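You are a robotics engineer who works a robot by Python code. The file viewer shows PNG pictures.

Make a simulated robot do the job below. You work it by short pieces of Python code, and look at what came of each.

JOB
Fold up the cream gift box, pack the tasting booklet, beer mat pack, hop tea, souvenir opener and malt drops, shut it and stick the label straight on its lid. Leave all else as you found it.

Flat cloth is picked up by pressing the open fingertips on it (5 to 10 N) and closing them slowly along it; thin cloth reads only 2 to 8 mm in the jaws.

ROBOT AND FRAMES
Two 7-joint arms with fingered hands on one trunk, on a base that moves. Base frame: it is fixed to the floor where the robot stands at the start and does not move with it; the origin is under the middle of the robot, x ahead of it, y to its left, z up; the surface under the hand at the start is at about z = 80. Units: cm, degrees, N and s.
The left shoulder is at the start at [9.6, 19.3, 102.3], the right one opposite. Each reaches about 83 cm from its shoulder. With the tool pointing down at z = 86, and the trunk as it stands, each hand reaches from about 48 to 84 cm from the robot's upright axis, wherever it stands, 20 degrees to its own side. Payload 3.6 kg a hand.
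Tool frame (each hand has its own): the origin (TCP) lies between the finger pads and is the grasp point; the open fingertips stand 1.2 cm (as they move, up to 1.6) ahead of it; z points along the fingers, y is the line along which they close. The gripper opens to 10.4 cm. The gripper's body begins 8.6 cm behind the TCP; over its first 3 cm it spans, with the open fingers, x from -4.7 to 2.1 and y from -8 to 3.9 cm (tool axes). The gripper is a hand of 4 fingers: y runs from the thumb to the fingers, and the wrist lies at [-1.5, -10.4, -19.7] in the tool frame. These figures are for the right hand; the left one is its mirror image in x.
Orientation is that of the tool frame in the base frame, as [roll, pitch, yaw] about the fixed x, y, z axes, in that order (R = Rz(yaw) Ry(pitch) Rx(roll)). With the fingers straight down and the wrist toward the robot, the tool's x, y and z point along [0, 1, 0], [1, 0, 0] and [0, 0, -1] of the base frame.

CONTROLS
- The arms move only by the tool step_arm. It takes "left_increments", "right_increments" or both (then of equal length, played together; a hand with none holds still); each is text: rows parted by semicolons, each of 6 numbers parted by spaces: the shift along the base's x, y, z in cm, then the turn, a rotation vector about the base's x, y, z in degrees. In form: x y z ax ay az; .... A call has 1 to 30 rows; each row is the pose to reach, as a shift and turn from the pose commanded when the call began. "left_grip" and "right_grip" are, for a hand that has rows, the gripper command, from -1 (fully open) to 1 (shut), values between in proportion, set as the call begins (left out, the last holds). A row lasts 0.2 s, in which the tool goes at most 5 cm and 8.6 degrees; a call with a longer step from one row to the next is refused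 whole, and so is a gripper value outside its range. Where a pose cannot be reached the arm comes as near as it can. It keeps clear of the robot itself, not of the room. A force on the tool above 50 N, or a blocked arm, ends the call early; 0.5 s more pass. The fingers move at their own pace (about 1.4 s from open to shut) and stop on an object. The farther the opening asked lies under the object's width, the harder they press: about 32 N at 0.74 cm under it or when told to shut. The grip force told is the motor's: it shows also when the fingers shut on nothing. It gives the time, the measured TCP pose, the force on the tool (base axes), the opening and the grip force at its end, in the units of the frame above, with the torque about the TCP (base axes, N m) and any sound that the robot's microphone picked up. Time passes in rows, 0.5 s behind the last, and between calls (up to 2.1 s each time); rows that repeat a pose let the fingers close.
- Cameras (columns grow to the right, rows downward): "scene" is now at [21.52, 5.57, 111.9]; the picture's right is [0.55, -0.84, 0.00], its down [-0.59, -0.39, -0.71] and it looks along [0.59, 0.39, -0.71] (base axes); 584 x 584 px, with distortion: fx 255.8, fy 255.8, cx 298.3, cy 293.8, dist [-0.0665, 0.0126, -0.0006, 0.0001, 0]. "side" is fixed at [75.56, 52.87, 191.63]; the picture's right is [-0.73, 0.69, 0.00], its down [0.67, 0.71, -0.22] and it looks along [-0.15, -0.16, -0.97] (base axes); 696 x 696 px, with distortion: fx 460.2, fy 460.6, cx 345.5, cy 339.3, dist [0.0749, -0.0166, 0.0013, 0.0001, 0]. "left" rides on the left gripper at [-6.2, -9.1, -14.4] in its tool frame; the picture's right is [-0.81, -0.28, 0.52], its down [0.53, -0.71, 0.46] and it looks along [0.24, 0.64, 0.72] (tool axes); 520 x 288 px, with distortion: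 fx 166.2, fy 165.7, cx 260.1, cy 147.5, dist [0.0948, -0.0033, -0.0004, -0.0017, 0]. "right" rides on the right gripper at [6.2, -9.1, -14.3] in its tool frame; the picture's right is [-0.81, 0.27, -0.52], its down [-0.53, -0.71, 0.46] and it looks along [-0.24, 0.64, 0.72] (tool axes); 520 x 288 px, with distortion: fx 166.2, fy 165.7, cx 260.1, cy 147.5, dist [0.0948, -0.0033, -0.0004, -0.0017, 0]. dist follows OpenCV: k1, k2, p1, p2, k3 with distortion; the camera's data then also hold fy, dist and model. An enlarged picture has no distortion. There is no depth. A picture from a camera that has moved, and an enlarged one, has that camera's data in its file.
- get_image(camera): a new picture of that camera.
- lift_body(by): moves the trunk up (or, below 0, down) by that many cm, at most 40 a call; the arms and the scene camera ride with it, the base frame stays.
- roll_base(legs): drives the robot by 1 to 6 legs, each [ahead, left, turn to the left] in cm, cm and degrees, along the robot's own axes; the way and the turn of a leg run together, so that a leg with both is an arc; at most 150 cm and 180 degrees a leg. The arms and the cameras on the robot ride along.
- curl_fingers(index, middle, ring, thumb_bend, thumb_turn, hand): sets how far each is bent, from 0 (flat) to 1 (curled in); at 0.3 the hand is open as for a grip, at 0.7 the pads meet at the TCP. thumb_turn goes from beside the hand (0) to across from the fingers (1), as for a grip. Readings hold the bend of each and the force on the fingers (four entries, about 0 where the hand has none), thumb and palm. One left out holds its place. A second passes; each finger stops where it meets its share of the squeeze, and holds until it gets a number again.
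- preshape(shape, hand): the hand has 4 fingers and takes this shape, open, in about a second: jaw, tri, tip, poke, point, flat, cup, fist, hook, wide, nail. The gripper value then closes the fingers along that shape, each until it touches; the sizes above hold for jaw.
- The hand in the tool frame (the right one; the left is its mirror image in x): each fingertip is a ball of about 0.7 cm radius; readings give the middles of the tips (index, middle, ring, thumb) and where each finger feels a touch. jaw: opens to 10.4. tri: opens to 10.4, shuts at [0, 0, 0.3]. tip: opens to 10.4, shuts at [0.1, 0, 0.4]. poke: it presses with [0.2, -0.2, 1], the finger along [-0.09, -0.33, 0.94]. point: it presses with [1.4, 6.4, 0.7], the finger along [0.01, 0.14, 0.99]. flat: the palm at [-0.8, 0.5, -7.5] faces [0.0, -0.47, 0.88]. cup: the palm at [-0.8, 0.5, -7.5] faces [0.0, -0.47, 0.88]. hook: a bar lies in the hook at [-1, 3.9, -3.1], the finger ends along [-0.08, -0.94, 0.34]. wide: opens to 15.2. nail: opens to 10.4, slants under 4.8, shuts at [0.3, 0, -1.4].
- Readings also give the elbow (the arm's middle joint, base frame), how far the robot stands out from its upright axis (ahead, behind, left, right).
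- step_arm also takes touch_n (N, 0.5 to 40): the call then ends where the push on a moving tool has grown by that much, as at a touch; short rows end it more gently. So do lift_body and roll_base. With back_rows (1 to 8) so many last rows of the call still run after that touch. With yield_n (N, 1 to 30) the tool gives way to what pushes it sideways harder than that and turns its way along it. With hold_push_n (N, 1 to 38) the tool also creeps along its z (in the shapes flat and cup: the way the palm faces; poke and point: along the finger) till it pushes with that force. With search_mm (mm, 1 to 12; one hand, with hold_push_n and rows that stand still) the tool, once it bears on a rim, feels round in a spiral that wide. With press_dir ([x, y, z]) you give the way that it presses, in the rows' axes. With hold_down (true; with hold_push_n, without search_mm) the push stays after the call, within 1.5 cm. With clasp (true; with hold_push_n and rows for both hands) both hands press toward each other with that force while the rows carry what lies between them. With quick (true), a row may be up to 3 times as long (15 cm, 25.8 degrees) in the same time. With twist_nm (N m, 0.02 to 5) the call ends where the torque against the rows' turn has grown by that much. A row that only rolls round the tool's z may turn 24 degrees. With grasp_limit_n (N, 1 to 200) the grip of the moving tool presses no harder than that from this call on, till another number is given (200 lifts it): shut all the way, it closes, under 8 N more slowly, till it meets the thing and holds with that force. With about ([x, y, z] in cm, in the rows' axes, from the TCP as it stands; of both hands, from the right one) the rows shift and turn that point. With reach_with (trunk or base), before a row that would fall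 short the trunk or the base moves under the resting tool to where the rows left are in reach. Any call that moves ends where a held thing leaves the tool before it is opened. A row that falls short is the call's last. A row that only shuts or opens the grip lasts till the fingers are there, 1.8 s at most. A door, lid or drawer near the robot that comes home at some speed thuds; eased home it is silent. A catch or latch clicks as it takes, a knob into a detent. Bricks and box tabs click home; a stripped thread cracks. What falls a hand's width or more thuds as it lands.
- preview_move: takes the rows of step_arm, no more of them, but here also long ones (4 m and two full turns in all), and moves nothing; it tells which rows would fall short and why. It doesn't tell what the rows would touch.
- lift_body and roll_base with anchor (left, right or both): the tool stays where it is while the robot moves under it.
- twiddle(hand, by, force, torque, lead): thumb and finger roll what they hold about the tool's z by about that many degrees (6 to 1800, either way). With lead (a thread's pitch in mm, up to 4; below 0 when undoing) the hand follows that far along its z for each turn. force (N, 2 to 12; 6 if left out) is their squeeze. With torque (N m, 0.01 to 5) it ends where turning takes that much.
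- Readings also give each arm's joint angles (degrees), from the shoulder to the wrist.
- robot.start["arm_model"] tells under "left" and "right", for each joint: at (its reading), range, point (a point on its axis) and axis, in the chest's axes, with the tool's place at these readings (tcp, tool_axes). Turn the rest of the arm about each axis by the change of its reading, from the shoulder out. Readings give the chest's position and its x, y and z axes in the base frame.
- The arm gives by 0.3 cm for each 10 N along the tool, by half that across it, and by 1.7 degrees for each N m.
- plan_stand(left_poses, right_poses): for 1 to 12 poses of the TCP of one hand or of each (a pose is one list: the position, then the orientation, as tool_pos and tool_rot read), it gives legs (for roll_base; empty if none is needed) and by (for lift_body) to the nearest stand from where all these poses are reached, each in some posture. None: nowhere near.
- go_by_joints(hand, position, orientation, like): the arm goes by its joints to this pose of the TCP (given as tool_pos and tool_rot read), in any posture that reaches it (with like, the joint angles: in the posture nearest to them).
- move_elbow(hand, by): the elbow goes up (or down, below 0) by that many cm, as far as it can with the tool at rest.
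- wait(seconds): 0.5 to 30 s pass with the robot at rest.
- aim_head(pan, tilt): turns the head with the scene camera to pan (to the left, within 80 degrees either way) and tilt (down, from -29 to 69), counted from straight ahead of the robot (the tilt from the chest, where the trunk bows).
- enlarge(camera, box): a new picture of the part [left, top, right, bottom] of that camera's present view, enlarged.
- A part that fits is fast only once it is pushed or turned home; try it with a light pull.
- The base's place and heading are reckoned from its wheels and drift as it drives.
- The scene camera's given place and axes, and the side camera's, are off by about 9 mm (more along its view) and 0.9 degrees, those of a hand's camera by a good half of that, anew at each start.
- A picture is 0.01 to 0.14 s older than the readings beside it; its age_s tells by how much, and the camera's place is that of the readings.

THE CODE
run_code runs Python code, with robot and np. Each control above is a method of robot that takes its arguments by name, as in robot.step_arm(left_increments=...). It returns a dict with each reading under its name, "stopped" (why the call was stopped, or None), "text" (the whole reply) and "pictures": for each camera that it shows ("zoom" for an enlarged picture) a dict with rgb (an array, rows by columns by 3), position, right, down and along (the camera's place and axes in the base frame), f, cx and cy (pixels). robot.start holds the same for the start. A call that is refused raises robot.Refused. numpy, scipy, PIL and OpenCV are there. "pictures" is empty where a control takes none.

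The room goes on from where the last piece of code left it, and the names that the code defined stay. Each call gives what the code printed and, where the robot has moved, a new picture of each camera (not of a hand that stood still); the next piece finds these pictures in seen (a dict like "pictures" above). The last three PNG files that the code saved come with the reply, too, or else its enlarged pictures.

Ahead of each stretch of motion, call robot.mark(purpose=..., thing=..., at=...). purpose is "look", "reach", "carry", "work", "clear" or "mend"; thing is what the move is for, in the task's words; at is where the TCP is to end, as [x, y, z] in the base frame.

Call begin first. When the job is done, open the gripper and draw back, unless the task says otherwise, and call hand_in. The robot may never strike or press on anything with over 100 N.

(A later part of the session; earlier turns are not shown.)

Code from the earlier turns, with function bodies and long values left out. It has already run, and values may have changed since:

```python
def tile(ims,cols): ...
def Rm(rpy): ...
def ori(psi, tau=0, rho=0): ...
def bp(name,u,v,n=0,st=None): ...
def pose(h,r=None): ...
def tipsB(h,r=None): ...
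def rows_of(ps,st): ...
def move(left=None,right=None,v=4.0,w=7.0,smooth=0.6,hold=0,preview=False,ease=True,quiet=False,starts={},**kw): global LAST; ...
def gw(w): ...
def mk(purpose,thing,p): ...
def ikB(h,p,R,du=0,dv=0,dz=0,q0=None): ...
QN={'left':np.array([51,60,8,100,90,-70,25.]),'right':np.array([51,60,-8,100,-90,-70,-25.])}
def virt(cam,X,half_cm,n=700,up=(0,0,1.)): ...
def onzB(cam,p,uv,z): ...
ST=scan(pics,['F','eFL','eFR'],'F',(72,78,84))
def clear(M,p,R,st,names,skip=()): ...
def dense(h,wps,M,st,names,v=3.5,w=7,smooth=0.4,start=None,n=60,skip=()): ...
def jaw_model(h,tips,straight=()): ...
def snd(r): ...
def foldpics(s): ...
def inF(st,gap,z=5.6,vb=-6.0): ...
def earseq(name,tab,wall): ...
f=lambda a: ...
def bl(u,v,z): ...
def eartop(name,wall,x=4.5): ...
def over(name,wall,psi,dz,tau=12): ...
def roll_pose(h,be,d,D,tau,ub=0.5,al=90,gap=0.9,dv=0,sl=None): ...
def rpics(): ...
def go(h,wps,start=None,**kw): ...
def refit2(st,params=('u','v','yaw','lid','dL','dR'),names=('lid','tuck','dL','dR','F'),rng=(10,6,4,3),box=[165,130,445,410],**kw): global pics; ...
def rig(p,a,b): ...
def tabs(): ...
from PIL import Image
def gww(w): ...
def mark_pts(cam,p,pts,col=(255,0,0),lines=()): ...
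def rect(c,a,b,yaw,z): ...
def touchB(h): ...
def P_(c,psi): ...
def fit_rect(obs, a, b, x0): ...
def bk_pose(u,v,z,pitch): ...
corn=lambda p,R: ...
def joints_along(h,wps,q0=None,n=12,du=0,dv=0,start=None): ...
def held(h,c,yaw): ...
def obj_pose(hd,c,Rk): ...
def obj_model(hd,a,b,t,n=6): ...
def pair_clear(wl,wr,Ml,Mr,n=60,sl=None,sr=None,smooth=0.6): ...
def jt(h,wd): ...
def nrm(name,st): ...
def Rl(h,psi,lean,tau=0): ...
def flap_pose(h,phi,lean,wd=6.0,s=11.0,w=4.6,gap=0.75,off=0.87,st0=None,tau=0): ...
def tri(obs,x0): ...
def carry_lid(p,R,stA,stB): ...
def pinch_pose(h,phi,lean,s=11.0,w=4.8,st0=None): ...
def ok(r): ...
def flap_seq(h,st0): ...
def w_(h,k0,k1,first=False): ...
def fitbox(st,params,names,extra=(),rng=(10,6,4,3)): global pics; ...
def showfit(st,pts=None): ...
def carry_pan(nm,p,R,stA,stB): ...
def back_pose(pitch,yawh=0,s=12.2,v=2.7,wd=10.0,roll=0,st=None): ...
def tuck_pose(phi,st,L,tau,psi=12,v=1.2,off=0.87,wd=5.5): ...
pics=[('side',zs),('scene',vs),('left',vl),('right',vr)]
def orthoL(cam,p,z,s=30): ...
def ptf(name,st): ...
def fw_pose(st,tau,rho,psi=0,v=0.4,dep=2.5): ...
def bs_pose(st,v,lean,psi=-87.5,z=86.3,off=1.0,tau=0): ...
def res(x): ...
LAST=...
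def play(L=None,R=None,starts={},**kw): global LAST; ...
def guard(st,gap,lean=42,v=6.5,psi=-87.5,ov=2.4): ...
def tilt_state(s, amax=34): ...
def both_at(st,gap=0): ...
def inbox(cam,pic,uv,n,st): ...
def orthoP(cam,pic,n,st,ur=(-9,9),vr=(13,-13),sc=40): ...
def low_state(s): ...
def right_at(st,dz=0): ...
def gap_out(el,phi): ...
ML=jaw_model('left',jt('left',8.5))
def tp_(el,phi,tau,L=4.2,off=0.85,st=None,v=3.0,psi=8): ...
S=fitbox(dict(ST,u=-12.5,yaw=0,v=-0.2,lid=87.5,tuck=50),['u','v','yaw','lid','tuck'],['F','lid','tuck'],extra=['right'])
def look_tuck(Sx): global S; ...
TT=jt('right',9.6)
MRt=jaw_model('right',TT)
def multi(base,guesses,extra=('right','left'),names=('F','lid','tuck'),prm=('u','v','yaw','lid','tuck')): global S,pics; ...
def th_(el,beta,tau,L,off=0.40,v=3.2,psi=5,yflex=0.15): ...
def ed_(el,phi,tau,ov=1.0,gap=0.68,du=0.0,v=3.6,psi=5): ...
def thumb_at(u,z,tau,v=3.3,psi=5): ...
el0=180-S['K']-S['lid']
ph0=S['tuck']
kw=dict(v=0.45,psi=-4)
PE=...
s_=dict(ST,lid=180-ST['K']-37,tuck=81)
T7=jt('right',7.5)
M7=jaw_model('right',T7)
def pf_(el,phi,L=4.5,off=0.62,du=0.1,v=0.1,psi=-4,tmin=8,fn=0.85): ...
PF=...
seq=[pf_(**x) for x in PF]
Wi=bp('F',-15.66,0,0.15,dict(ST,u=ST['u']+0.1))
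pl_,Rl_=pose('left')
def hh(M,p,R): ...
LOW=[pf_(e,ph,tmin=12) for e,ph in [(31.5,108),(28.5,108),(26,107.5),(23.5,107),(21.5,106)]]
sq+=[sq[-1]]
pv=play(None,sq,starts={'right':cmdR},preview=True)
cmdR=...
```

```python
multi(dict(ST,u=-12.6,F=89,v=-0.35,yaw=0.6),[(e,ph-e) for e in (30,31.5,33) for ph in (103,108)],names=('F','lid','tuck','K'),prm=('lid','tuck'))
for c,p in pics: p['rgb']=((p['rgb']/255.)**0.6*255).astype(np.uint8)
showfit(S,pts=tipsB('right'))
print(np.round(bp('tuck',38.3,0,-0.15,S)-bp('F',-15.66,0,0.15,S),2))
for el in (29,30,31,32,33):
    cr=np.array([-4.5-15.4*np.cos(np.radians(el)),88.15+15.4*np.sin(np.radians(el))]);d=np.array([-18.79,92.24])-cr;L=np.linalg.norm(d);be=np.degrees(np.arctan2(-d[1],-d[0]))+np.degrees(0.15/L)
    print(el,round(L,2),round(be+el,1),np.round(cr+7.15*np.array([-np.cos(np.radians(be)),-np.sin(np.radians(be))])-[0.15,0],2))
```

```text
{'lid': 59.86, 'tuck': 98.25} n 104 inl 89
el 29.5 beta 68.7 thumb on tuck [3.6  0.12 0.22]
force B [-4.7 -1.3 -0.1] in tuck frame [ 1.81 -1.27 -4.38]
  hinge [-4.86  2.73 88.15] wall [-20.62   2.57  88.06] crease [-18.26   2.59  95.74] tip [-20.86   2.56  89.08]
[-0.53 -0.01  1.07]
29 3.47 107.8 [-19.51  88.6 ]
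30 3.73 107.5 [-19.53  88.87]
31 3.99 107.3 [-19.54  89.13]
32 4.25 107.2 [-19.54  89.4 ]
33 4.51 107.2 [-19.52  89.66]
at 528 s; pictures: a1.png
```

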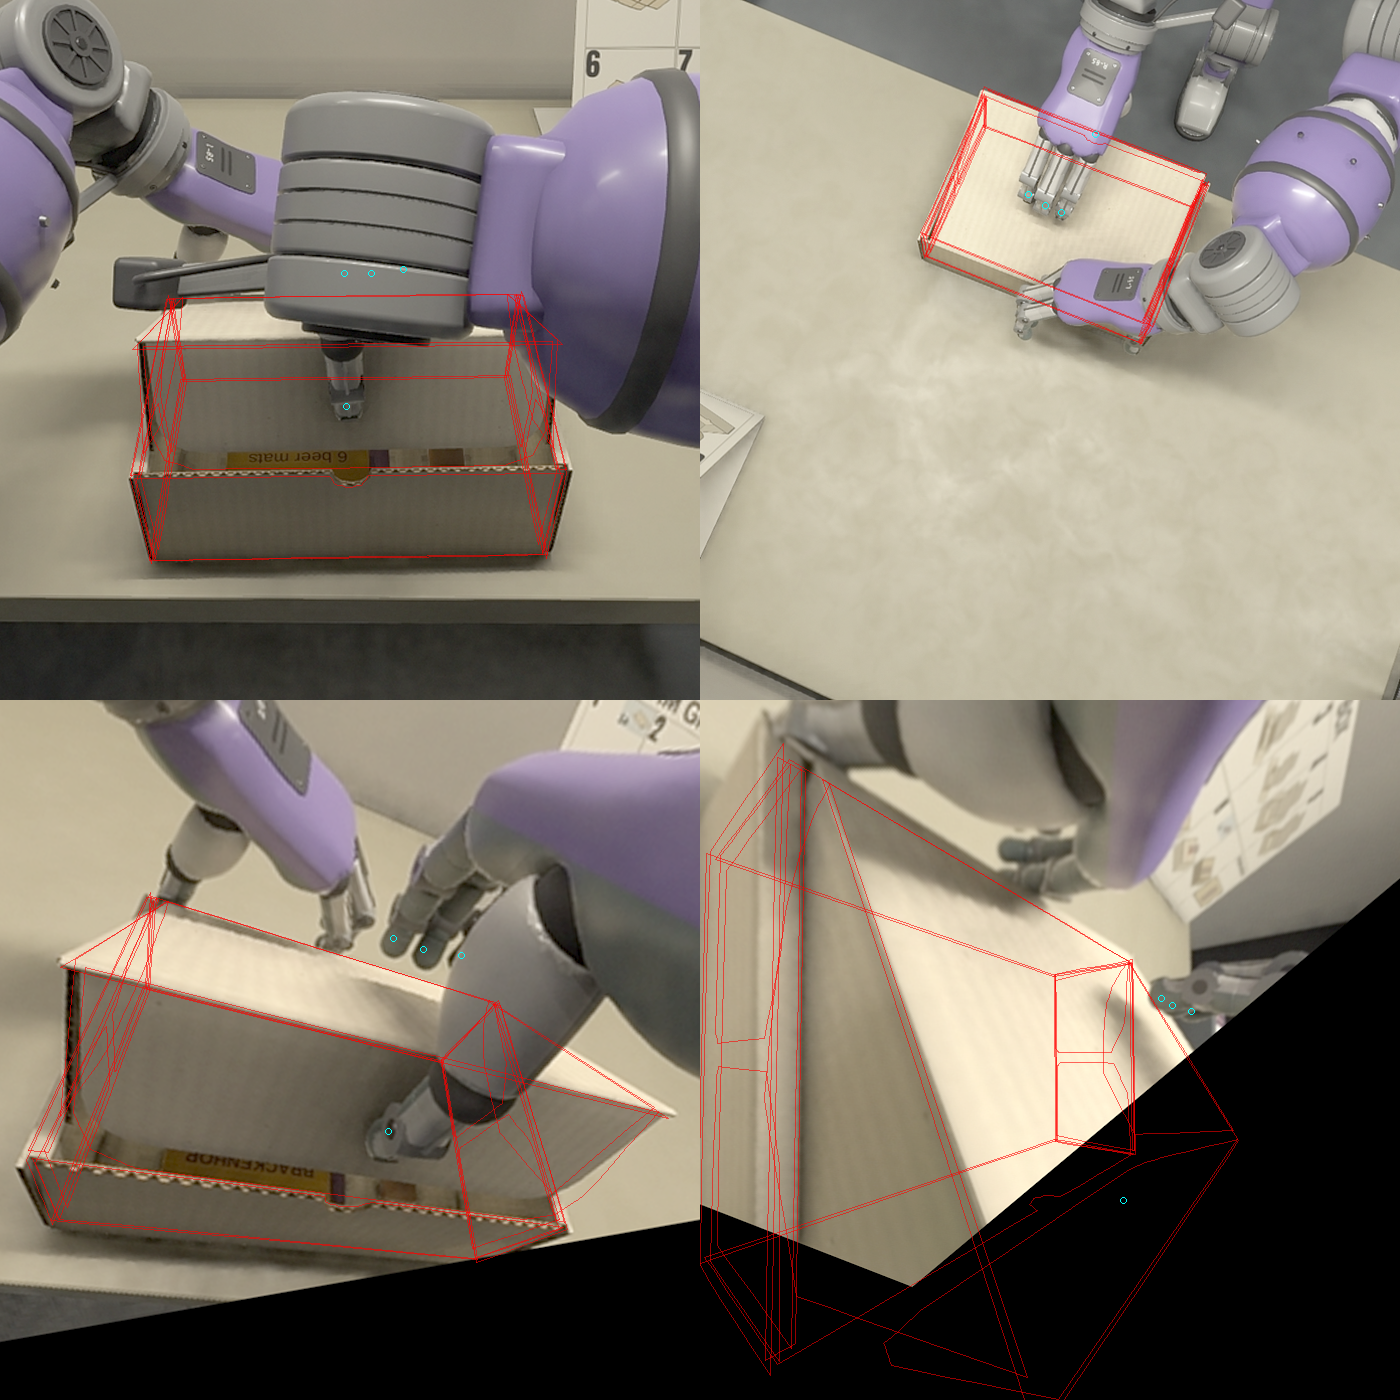

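```python
LOW=[pf_(e,ph,tmin=12,L=4.5) for e,ph in [(32.3,108.3),(30,108.5),(27.5,108.3),(25,107.5),(23,106.5),(21.5,105)]]
sq=[s[:2] for s in LOW];sq+=[sq[-1]]
mk('work','cream gift box',sq[-1][0])
r=play(None,sq,starts={'right':cmdR});cmdR=sq[-1]
print(r['right_fingertips']);touchB('right')
multi(dict(ST,u=-12.6,F=89,v=-0.35,yaw=0.6),[(e,ph-e) for e in (17,19.5,22) for ph in (104,)],names=('F','lid','K'),prm=('lid',))
for c,p in pics: p['rgb']=((p['rgb']/255.)**0.6*255).astype(np.uint8)
tile([np.array(Image.fromarray(p['rgb']).resize((700,700))) for c,p in pics if c in('scene','right')],2).save('a2.png')
```

```text
left p [-2.77  5.64 86.12] y [ 0.06 -1.    0.01] z [ 0.26  0.   -0.97] F [3.6 0.4 1.2] w 8.64 g 0.1 ff [3.3, 0.0, 0.0, 0.0, 0.2, 0.0] q [89, 8, -27, 47, -120, 77, 103]
right p [-15.48  -0.66  91.02] y [ 0.96 -0.06  0.28] z [ 0.28 -0.01 -0.96] F [-2.   0.2  0.3] w 7.47 g 0.1 ff [0.0, 0.0, 0.1, 0.0, 2.8, 0.0] q [103, 26, -88, 114, 21, -91, 90]
  | left_touch: [[-1.38, 4.95, -2.18], -, -, -] | right_touch: [-, -, -, [0.08, -3.94, 0.51]] | right joints allow a turn about the tool's z of: [90.0, -240.0]
[[0.58, 4.48, 0.4], [-1.04, 4.52, 0.4], [-2.85, 4.57, -0.04], [0.04, -4.55, 0.32]]
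3 [-19.11  -0.35  89.43] from tip centre [ 0.64  0.   -0.01]
{'lid': 72.4} n 36 inl 23
el 17.0 beta 87.0 thumb on tuck [ 3.22  0.07 -0.02]
force B [-2.   0.2  0.3] in tuck frame [-0.2   0.23 -1.99]
  hinge [-4.86  2.73 88.15] wall [-20.62   2.57  88.06] crease [-19.59   2.58  92.65] tip [-19.97   2.57  85.51]
at 530 s; pictures: scene, right, side, a1.png, a2.png
```

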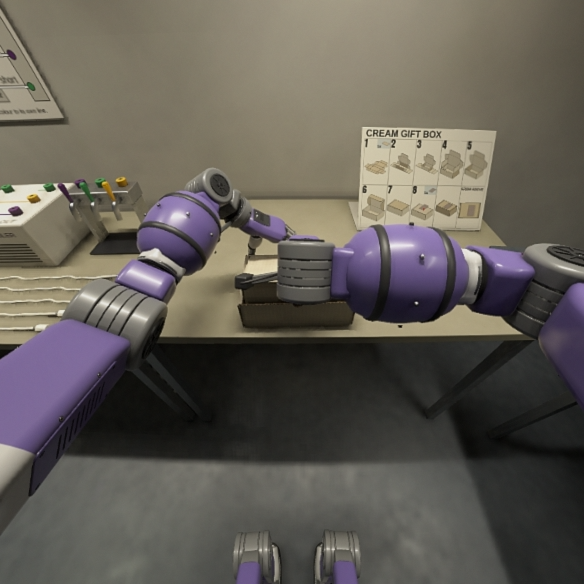

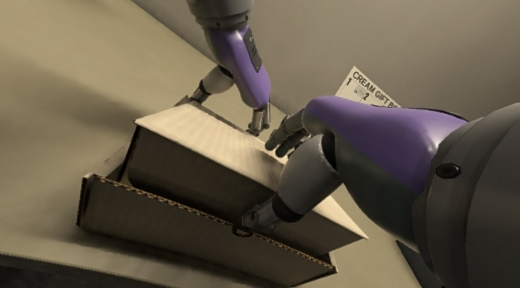

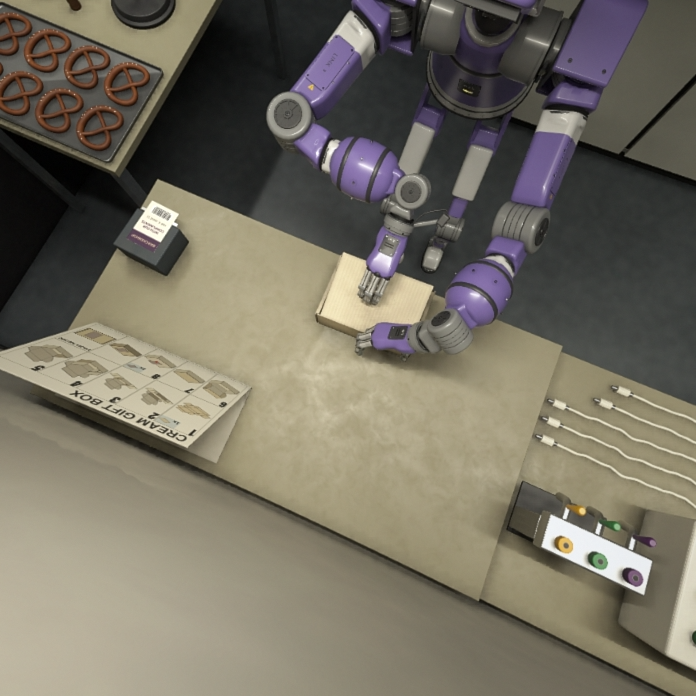

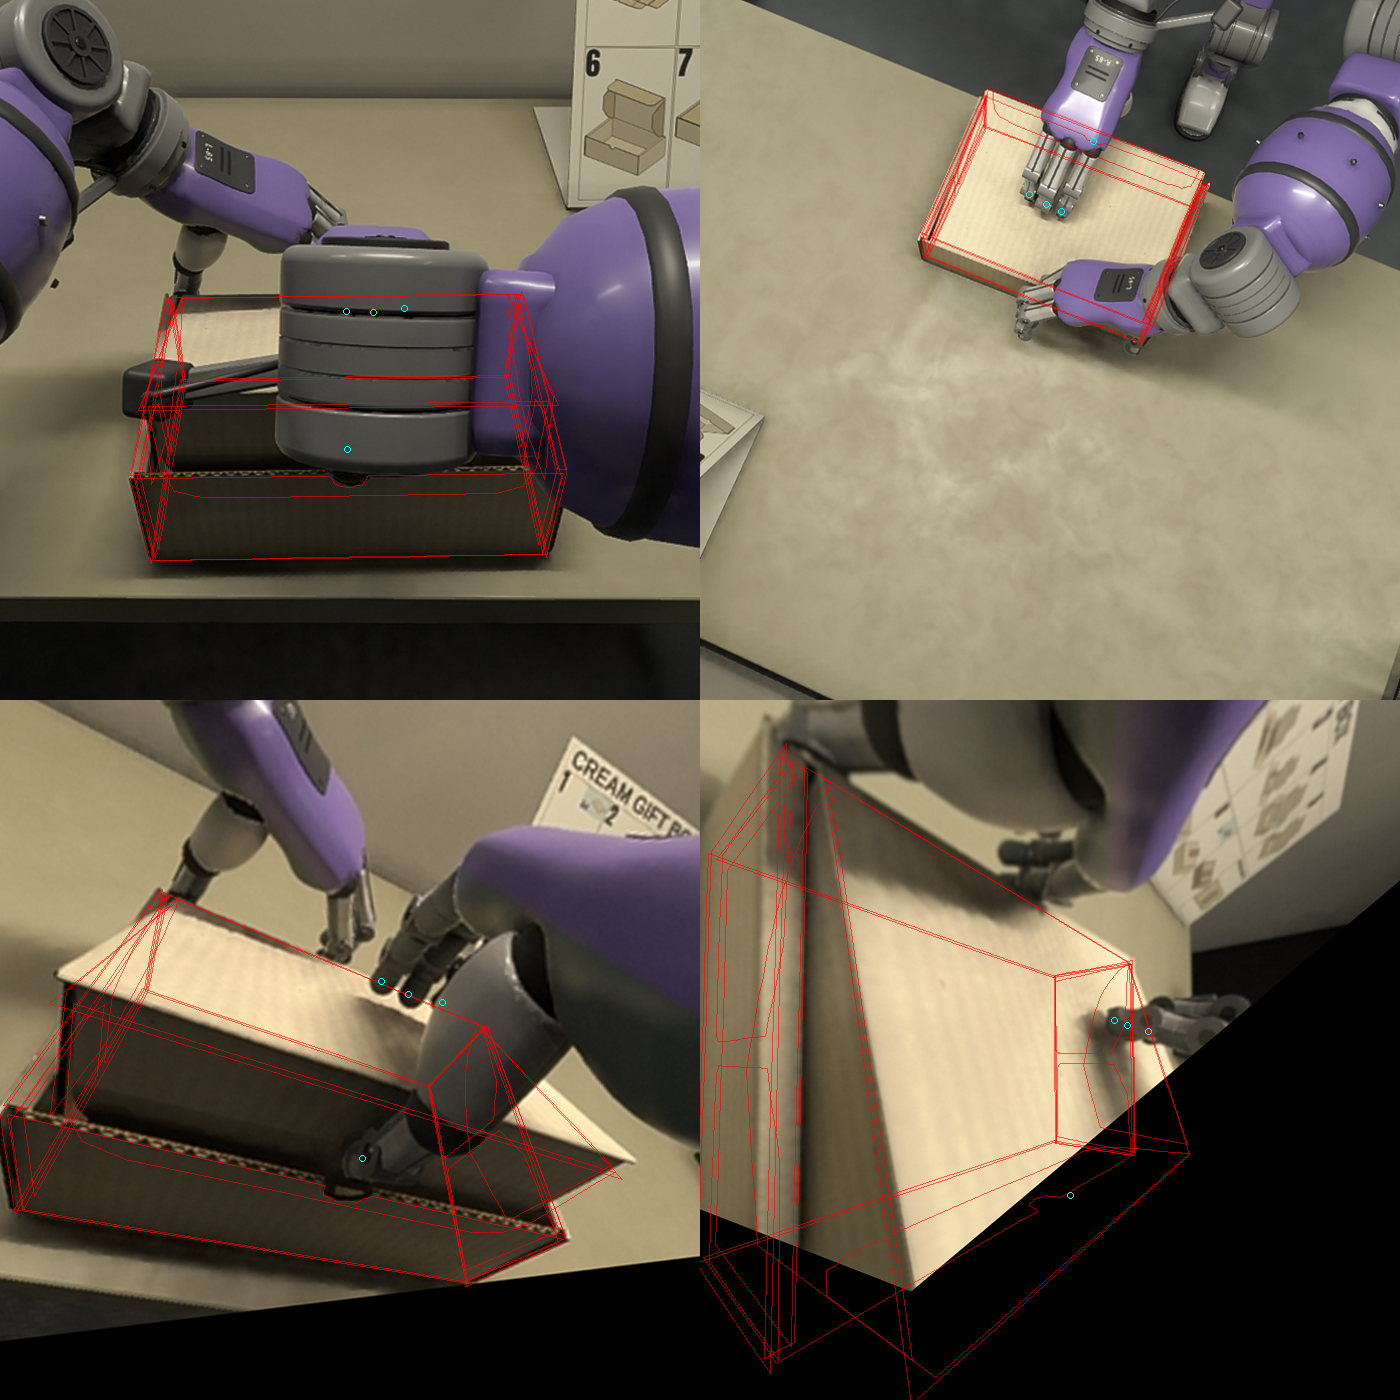

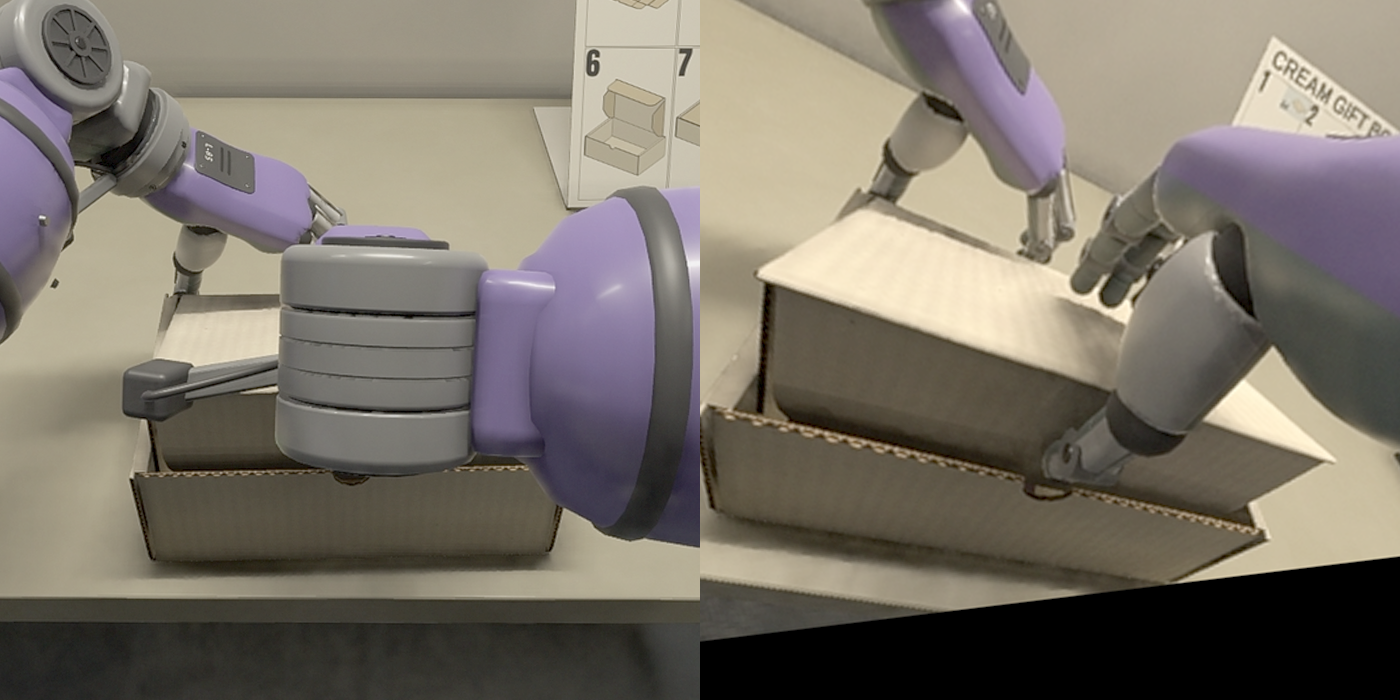

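```python
def fing_at(u,z,tau,v=0.6,psi=-2):
    R=Rm([0,0,ST['yaw']])@ori(psi,tau);return np.array([u,v,z])-R@T7[0],R
f0=cmdR[0]+cmdR[1]@T7[0];print(np.round(f0,2))
sq=[fing_at(f0[0]-1.0,f0[2]+0.45,16,f0[1],-4),fing_at(f0[0]-3.0,f0[2]+1.3,18,f0[1]+0.4,-3),fing_at(-16.2,93.9,22),fing_at(-16.9,93.3,24)]
s_=dict(ST,lid=180-ST['K']-19.7,tuck=100);print([clear(M7,p,R,s_,['lid','F']) for p,R in sq])
mk('work','cream gift box',fing_at(-17.4,88.8,25)[0])
r=play(None,sq,starts={'right':cmdR});cmdR=sq[-1]
if ok(r):
    sq=[fing_at(-16.9-0.55*k/8,93.3-4.75*k/8,24+k/8) for k in range(1,9)]
    r=play(None,sq,starts={'right':cmdR},touch_n=11);cmdR=sq[-1]
    print(snd(r));touchB('right');print(np.round(tipsB('right'),2))
    multi(dict(ST,u=-12.6,F=89,v=-0.35,yaw=0.6),[(e,88-e) for e in (-2,1,4)],names=('F','lid','K'),prm=('lid',))
    tile([np.array(Image.fromarray(p['rgb']).resize((700,700))) for c,p in pics],2).save('a1.png')
```

```text
[-11.1   -0.4   91.75]
[{'lid': '0.4 t1', 'F': '1.1 thumb'}, {'lid': '0.5 t1', 'F': '2.4 thumb'}, {'lid': '0.6 t1', 'F': '4.0 thumb'}, {'lid': '-0.2 t1', 'F': '4.1 thumb'}]
left p [-2.79  5.56 86.13] y [ 0.05 -1.    0.01] z [ 0.26  0.   -0.97] F [0.9 0.9 0.4] w 8.45 g 0.0 ff [1.1, 0.0, 0.0, 0.0, 0.1, 0.0] q [89, 8, -27, 48, -120, 77, 103]
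right p [-21.02   0.17  91.85] y [ 0.91 -0.02  0.41] z [ 0.41 -0.01 -0.91] F [0.7 0.  0. ] w 7.64 g 0.0 ff [0.3, 0.4, 0.0, 0.1, 0.0, 0.0] q [101, 25, -94, 127, 10, -102, 96]
  | left_touch: [[-1.51, 4.94, -2.25], -, -, -] | right_touch: [-, [-1.12, 4.18, 0.86], -, -] | right joints allow a turn about the tool's z of: [20.0, -90.0]
left p [-2.81  5.54 86.16] y [ 0.05 -1.    0.01] z [ 0.26  0.   -0.97] F [0.5 0.4 1.1] w 8.63 g 0.0 ff [0.6, 0.1, 0.0, 0.1, 0.0, 0.1] q [89, 8, -28, 48, -120, 77, 103]
right p [-21.81   0.17  87.22] y [ 0.9  -0.02  0.43] z [ 0.43 -0.01 -0.9 ] F [-1.2 -0.   5.6] w 7.65 g 0.1 ff [0.3, 4.2, 0.1, 0.0, 0.0, 0.0] q [97, 24, -100, 124, 2, -100, 100]
  | left_touch: [[-1.49, 4.85, -2.19], -, -, -] | right_touch: [-, [-1.04, 4.68, 1.19], -, -] | right joints allow a turn about the tool's z of: [20.0, -100.0]
[]
None
1 [-17.1   -0.99  88.17] from tip centre [ 0.39 -0.02 -0.66]
[[-17.59   0.65  88.79]
 [-17.5   -0.96  88.83]
 [-17.78  -2.78  89.24]
 [-25.81   0.37  84.9 ]]
{'lid': 91.4} n 54 inl 47
el -2.0 beta 90.0 thumb on tuck [ 2.71  0.85 -5.58]
force B [-1.2 -0.   5.6] in tuck frame [-5.6  -0.   -1.21]
  hinge [-4.86  2.73 88.15] wall [-20.62   2.57  88.06] crease [-20.25   2.57  87.61] tip [-20.25   2.57  80.46]
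at 534 s; pictures: scene, right, side, a1.png
```

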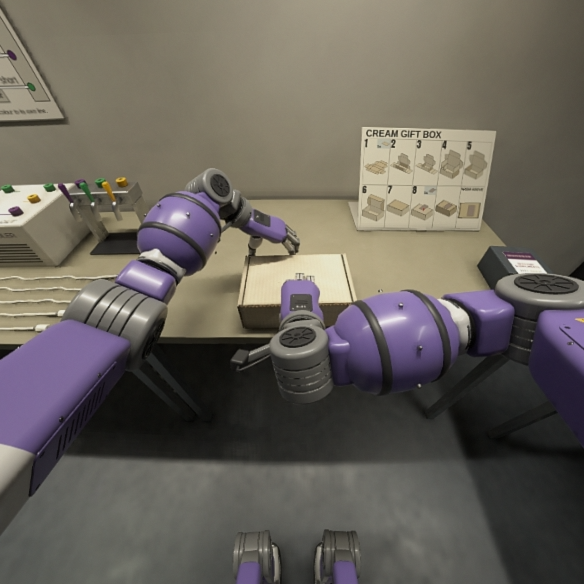

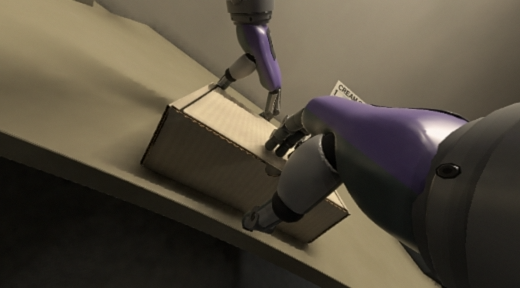

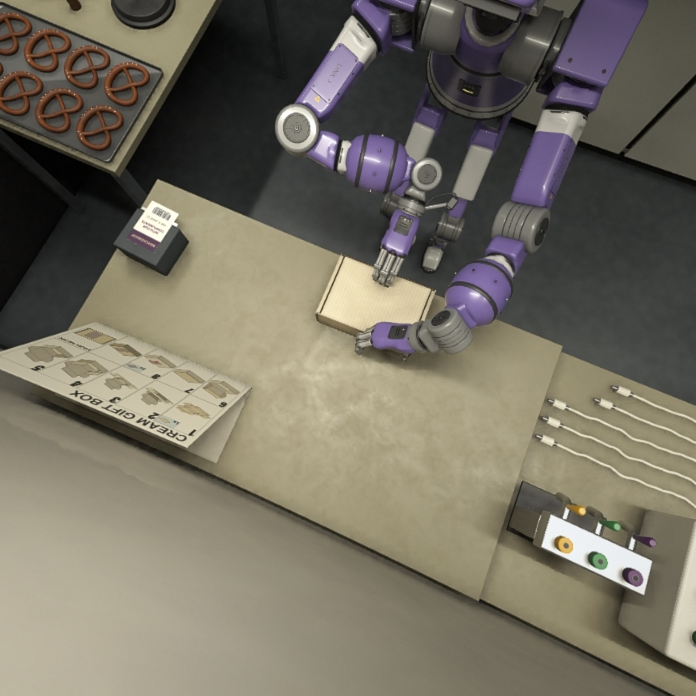

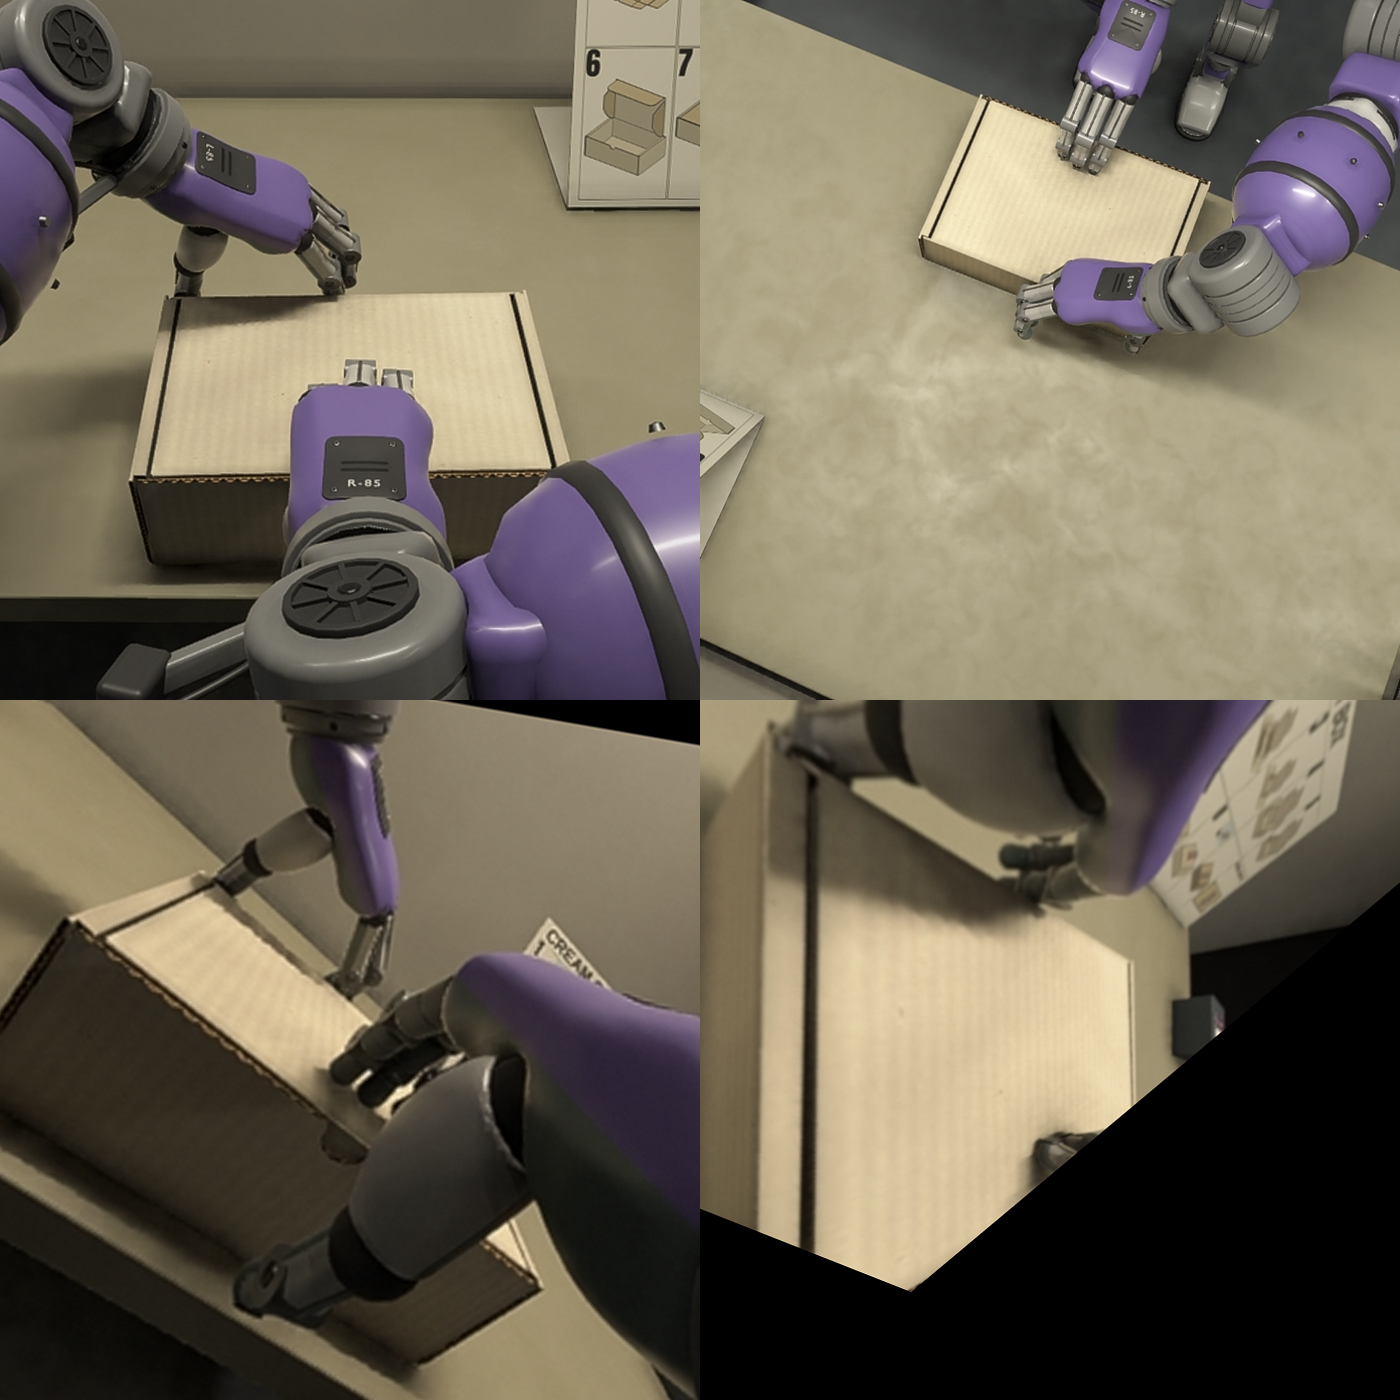

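```python
LC=np.array([-9,-57.6,87.7])
a=virt('side',LC,10,up=(1.,0,0));b=virt('scene',LC,10)
tile([a['rgb'],b['rgb']],2).save('a1.png')
q0=np.array(LAST['right_joint angles'],float)
for nm,p,hd,tau in [('pick',(-13.65,-57.25,87.7),-4,78),('pick',(-13.65,-57.25,87.7),5,78),('place',(-17,-2.5,90.8),0,72),('place',(-17,-2.5,90.8),10,72),('place',(-17,-2.5,90.8),0,62)]:
    R=ori(hd,tau);q,e,mg,pts=ikB('right',p,R,0,0,0,q0);q2,e2,mg2,pts2=ikB('right',p,R,0,0,0,QN['right'])
    print(nm,hd,tau,np.round(q).astype(int).tolist(),round(float(e),2),round(float(mg)),np.round(pts[3]).tolist(),'|',np.round(q2).astype(int).tolist(),np.round(pts2[3]).tolist())
    pv=robot.preview_move(right_increments=rows_of([(np.array([-22,0,93.]),ori(0,35)),(np.array(p,float),R)],pose('right')));print('   ',pv['text'].split('\nright fingertips')[0][:300])
```

```text
pick -4 78 [70, 61, -91, 41, -91, -75, 172] 6.82 0 [-52.0, -45.0, 102.0] | [49, 54, -36, 39, 49, 62, 24] [-55.0, -43.0, 98.0]
    every row is in reach
pick 5 78 [73, 55, -102, 23, -93, -81, 172] 11.53 0 [-50.0, -43.0, 100.0] | [67, 40, 59, 7, 109, -81, -130] [-49.0, -41.0, 99.0]
    every row is in reach
place 0 72 [59, 28, -77, 107, -75, -76, 98] 0.0 37 [-49.0, -31.0, 91.0] | [16, -16, -15, 107, 18, 14, -39] [-67.0, -9.0, 86.0]
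    every row is in reach
place 10 72 [66, 35, -84, 109, -74, -70, 107] 0.0 35 [-47.0, -35.0, 94.0] | [18, -8, -15, 109, -6, 9, -5] [-67.0, -14.0, 85.0]
    every row is in reach
place 0 62 [62, 29, -77, 114, -60, -77, 89] 0.0 30 [-47.0, -32.0, 92.0] | [26, 4, -33, 114, -75, -35, 69] [-63.0, -20.0, 84.0]
    every row is in reach
at 534 s; pictures: scene, side, a1.png
```

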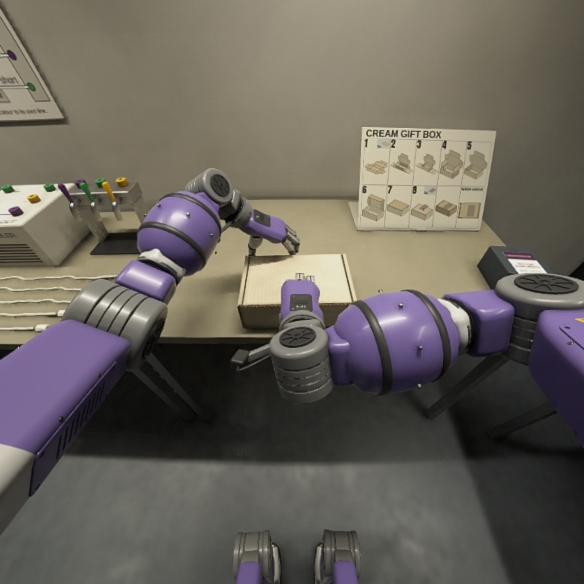

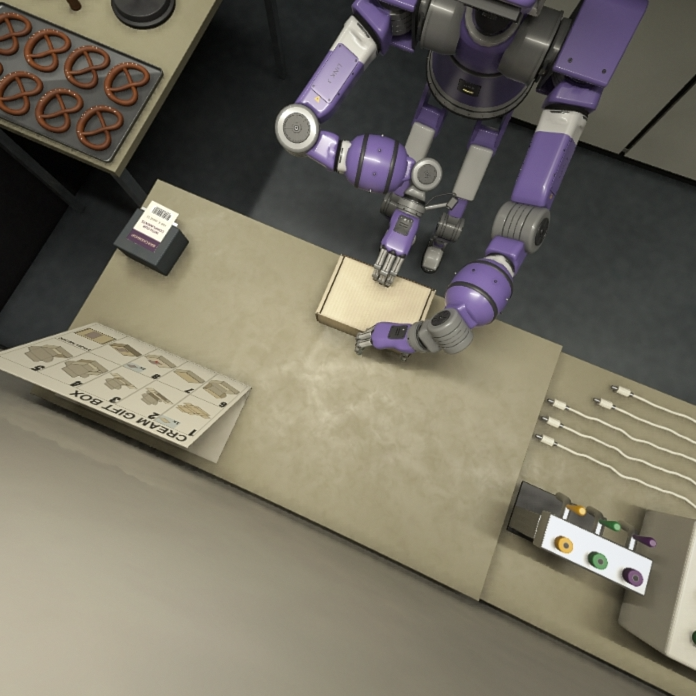

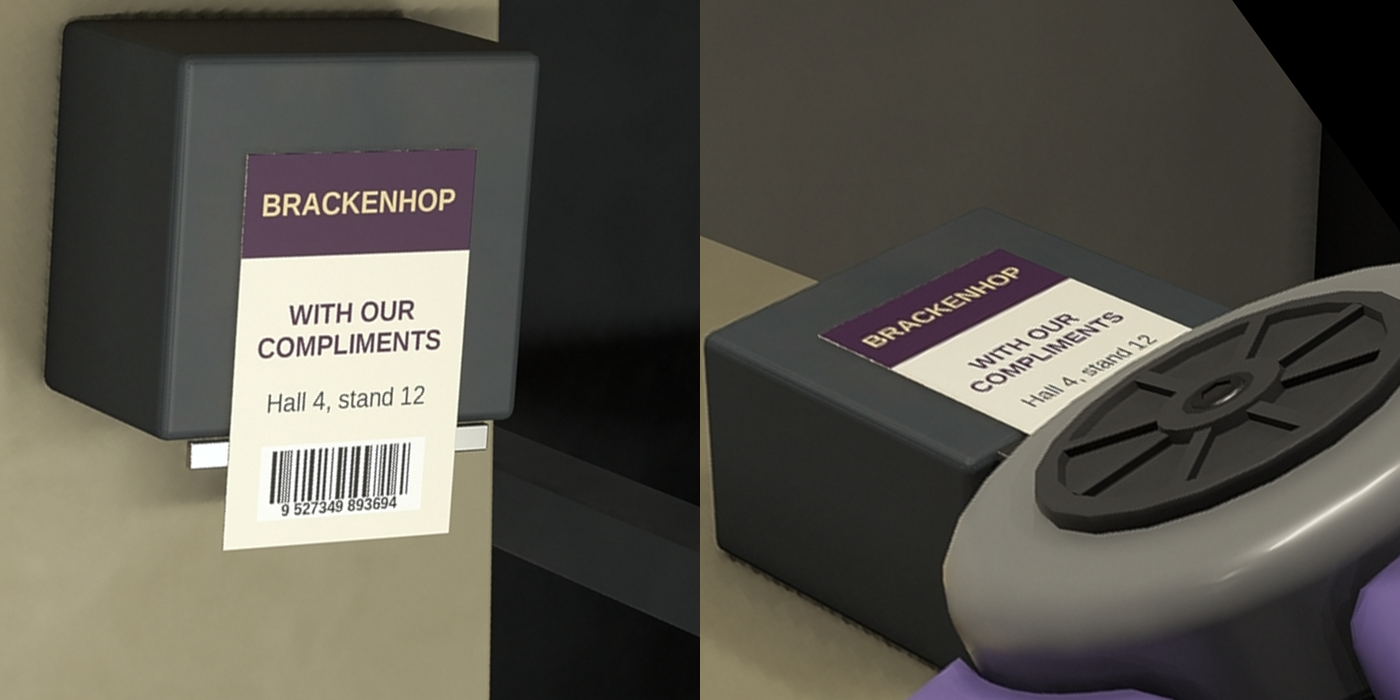

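```python
def lab_corners(cam,pic,uvs,z): return np.array([onzB(cam,pic,np.array(uv,float),z).reshape(3) for uv in uvs])
uvs=[(246.5,154),(476.5,149),(448.5,533),(223.5,550)]
C=lab_corners('side',a,uvs,87.7);print(np.round(C,2))
for uv_s,uv_c in (((246.5,154),(118,336)),((476.5,149),(302,248))):
    print(tri([('side',a,np.array(uv_s)),('scene',b,np.array(uv_c))],LC))
ST.update(lid=90,tuck=89)
hdL=np.degrees(np.arctan2(*((C[0]+C[1]-C[2]-C[3])[[1,0]])));nearL=(C[2]+C[3])/2;print('heading',hdL,'near',nearL)
RPk=ori(hdL,80);dirL=np.array([np.cos(np.radians(hdL)),np.sin(np.radians(hdL)),0])
pPk=nearL+dirL*1.1-RPk@[0,-0.05,0.35]+np.array([-dirL[1],dirL[0],0])*0.4
pPre=pPk-dirL*5.0+[0,0,0.6]
pR0,RR0=pose('right')
wr=[(pR0+[-0.5,-0.3,2.8],ori(-2,28),2.5),(np.array([-22.5,-10,94.]),ori(-4,42)),(np.array([-22,-32,92.5]),ori(-10,64)),(np.array([-20.5,-50,89.5]),ori(-8,77)),(pPre,RPk)]
dense('right',wr,M7,ST,['lid','F','oR','table'],smooth=0.6)
joints_along('right',wr,n=12)
pL0,RL0=pose('left');RLh=Rm([0,-22,0])@ori(-87,0)
wl=[(pL0+[0.7,0.2,1.5],RL0,1.5),(pL0+[0.3,1.5,6],RL0),(np.array([-5.5,13,96.]),RLh)]
dense('left',wl,ML,ST,['lid','K'],smooth=0.3)
pv=move(left=wl,right=wr,preview=True,v=4.5,smooth=0.5)
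```

```text
[[ -2.96 -54.24  87.7 ]
 [ -3.59 -61.87  87.7 ]
 [-14.96 -60.99  87.7 ]
 [-14.34 -53.42  87.7 ]]
(array([ -3.01042664, -54.35753377,  87.522989  ]), np.float64(0.411907923212425))
(array([ -3.66021082, -62.04473737,  87.4915984 ]), np.float64(1.0931932672350513))
heading -4.296085986478501 near [-14.65082171 -57.20369457  87.7       ]
{'lid': (-0.1, 't0', 0.0), 'F': (2.0, 't2', 0.0), 'oR': (4.7, 'thumb', 0.29), 'table': (2.9, 'thumb', 1.0)}
[-21.8   0.2  87.2] [81, 25, -84, 124, -8, -99, 84] 0.0 16
[-22.3  -1.6  90.3] [58, 21, -61, 130, -24, -95, 59] 0.0 14
[-22.4  -6.4  92.5] [42, 20, -45, 137, -33, -82, 47] 0.0 7
[-22.4 -11.8  93.7] [32, 26, -36, 141, -35, -70, 49] 0.0 3
[-22.3 -17.4  93.5] [23, 34, -26, 140, -39, -58, 58] 0.0 4
[-22.2 -23.1  93.1] [13, 39, -15, 137, -47, -47, 71] 0.0 7
[-22.1 -28.8  92.7] [5, 37, -3, 131, -59, -34, 85] 0.0 13
[-21.8 -34.4  92.1] [5, 23, 12, 122, -79, -12, 103] 0.0 22
[-21.3 -39.9  91.2] [1, 54, -1, 111, -93, -42, 139] 0.0 33
[-20.9 -45.5  90.2] [9, 70, -19, 98, -93, -61, 156] 0.0 16
[-20.1 -51.1  89.3] [29, 73, -45, 81, -94, -70, 172] 0.0 0
[-18.8 -56.5  88.4] [57, 69, -78, 57, -93, -79, 172] 4.89 0
{'lid': (-0.4, 'c0', 0.0), 'K': (-0.4, 'c0', 0.0)}
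15 rows: every row is in reach
left fingertips at the last pose, as now bent (base frame): [[49.4, 45.6, 95.5], [50.9, 46.4, 96.2], [52.2, 46.9, 97.2], [45.5, 54.7, 95.6]]
right fingertips at the last pose, as now bent (base frame): [[64.3, -17.8, 92.6], [64.9, -19.4, 92.7], [65.1, -21.1, 92.8], [62.9, -18.9, 83.7]]
at 534 s; pictures: scene, side
```

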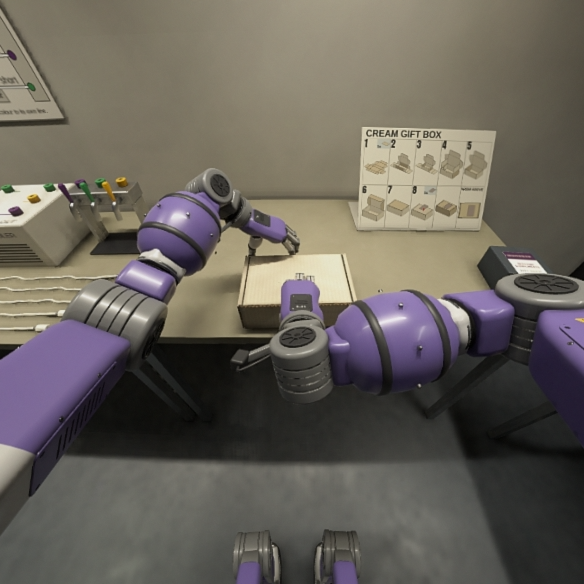

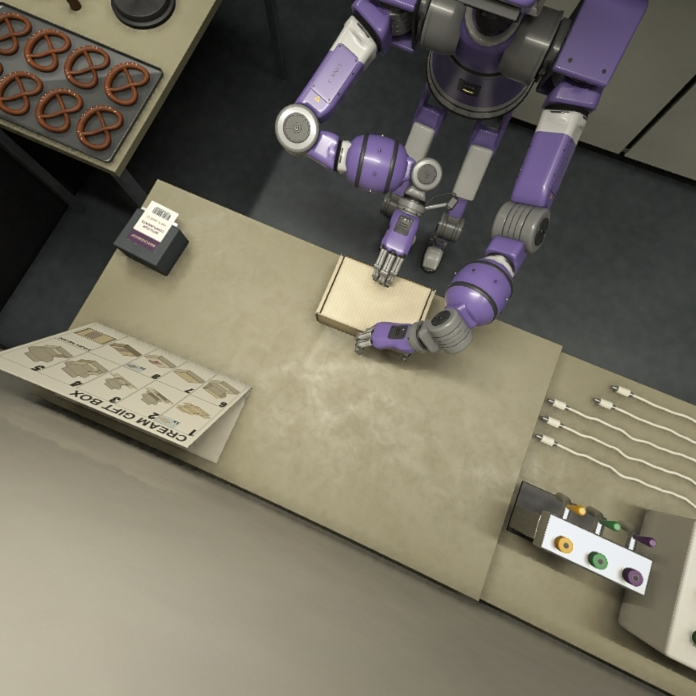

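```python
M3=jaw_model('right',jt('right',3.4))
wr=[(pR0+[0,-0.3,3.0],ori(-2,27),2.5),(np.array([-16.5,-9,96.]),ori(-4,38)),(np.array([-12.5,-21,97.]),ori(-7,55)),(np.array([-15,-36,94.5]),ori(-8,72)),(np.array([-19.3,-50,89.8]),ori(-6,79)),(pPre,RPk)]
dense('right',wr,M7,ST,['lid','F','oR','table'],smooth=0.5)
joints_along('right',wr,n=14)
pv=move(left=wl,right=wr,preview=True,v=4.5,smooth=0.5)
pv=move(right=wr+[(pPk,RPk,2)],preview=True,v=4.5,smooth=0.5)
```

```text
{'lid': (-0.1, 't0', 0.0), 'F': (2.0, 't2', 0.0), 'oR': (3.8, 'thumb', 0.31), 'table': (2.9, 'thumb', 1.0)}
[-21.8   0.2  87.2] [81, 25, -84, 124, -8, -99, 84] 0.0 16
[-21.3  -0.9  90.3] [66, 22, -65, 127, -17, -97, 65] 0.0 17
[-19.4  -4.2  92.9] [53, 18, -47, 130, -24, -88, 48] 0.0 14
[-17.1  -8.2  95.2] [48, 17, -37, 131, -24, -80, 41] 0.0 13
[-15.3 -12.7  96.3] [44, 22, -30, 131, -24, -69, 42] 0.0 13
[-13.7 -17.5  96.7] [40, 28, -23, 128, -26, -57, 48] 0.0 16
[-12.9 -22.4  96.7] [34, 31, -16, 125, -32, -44, 56] 0.0 19
[-13.6 -27.4  95.9] [26, 31, -6, 121, -41, -30, 66] 0.0 23
[-14.4 -32.4  95.1] [21, 23, 7, 115, -53, -11, 75] 0.0 29
[-15.5 -37.3  94. ] [23, 10, 23, 107, -56, 12, 72] 0.0 33
[-16.8 -42.   92.5] [25, 10, 32, 99, -48, 24, 66] 0.0 33
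[-18.3 -46.7  90.9] [27, 14, 37, 89, -41, 35, 61] 0.0 37
[-19.1 -51.5  89.5] [30, 19, 40, 75, -36, 45, 58] 0.0 42
[-18.8 -56.5  88.4] [36, 27, 41, 56, -33, 56, 56] 0.0 50
16 rows: every row is in reach
left fingertips at the last pose, as now bent (base frame): [[49.4, 45.6, 95.5], [50.9, 46.4, 96.2], [52.2, 46.9, 97.2], [45.5, 54.7, 95.6]]
right fingertips at the last pose, as now bent (base frame): [[64.3, -17.8, 92.6], [64.9, -19.4, 92.7], [65.1, -21.1, 92.8], [62.9, -18.9, 83.7]]
19 rows: every row is in reach
right fingertips at the last pose, as now bent (base frame): [[69.0, -16.1, 92.0], [69.6, -17.7, 92.1], [69.8, -19.4, 92.2], [67.6, -17.3, 83.1]]
at 534 s; pictures: scene, side
```

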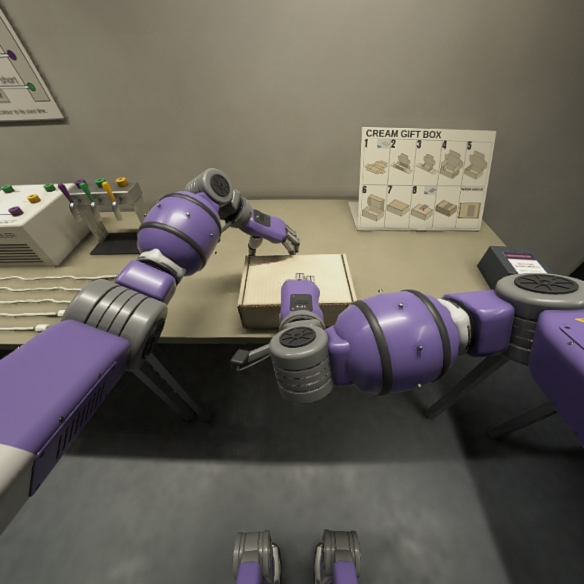

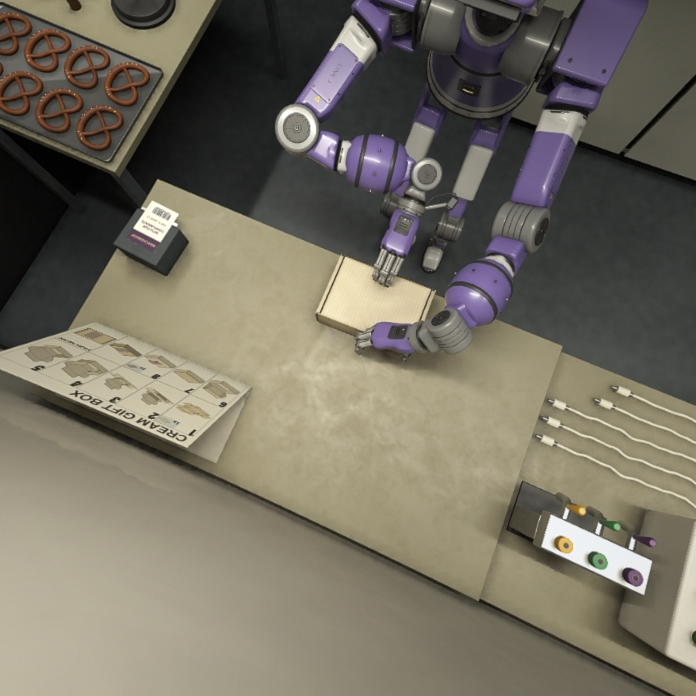

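```python
mk('reach','label',pPre)
r=move(left=wl,right=wr,v=4.5,smooth=0.5,right_grip=gw(3.6),left_grip=gww(4.2),grasp_limit_n=6)
print(ok(r),r['right_fingertips'],r['left_fingertips'])
a=virt('side',LC,10,up=(1.,0,0));b=virt('scene',LC,10);c=virt('right',nearL,7)
tile([a['rgb'],b['rgb'],c['rgb'],virt('scene',bl(0,0,87),16)['rgb']],2).save('a1.png')
```

```text
left p [-5.64 12.91 96.06] y [ 0.05 -1.    0.03] z [ 0.38 -0.01 -0.93] F [0.7 0.4 1.1] w 4.16 g 0.1 ff [0.0, 0.0, 0.0, 0.0, 0.0, 0.0] q [86, 21, -22, 74, -115, 88, 111]
right p [-18.83 -56.33  88.3 ] y [ 0.18 -0.01  0.98] z [ 0.98 -0.07 -0.18] F [0.4 0.  0. ] w 3.73 g 0.0 ff [0.1, 0.1, 0.0, 0.0, 0.0, 0.0] q [38, 25, 46, 57, -41, 58, 60]
  | left joints allow a turn about the tool's z of: [80.0, -60.0] | right joints allow a turn about the tool's z of: [270.0, -220.0]
True [[0.6, 2.57, 0.36], [-1.1, 2.53, 0.37], [-2.81, 2.46, 0.05], [0.1, -2.58, 0.3]] [[-0.63, 2.72, 0.35], [1.14, 2.93, 0.46], [2.73, 2.95, -0.01], [-0.1, -2.94, 0.28]]
at 539 s; pictures: scene, right, left, side, a1.png
```

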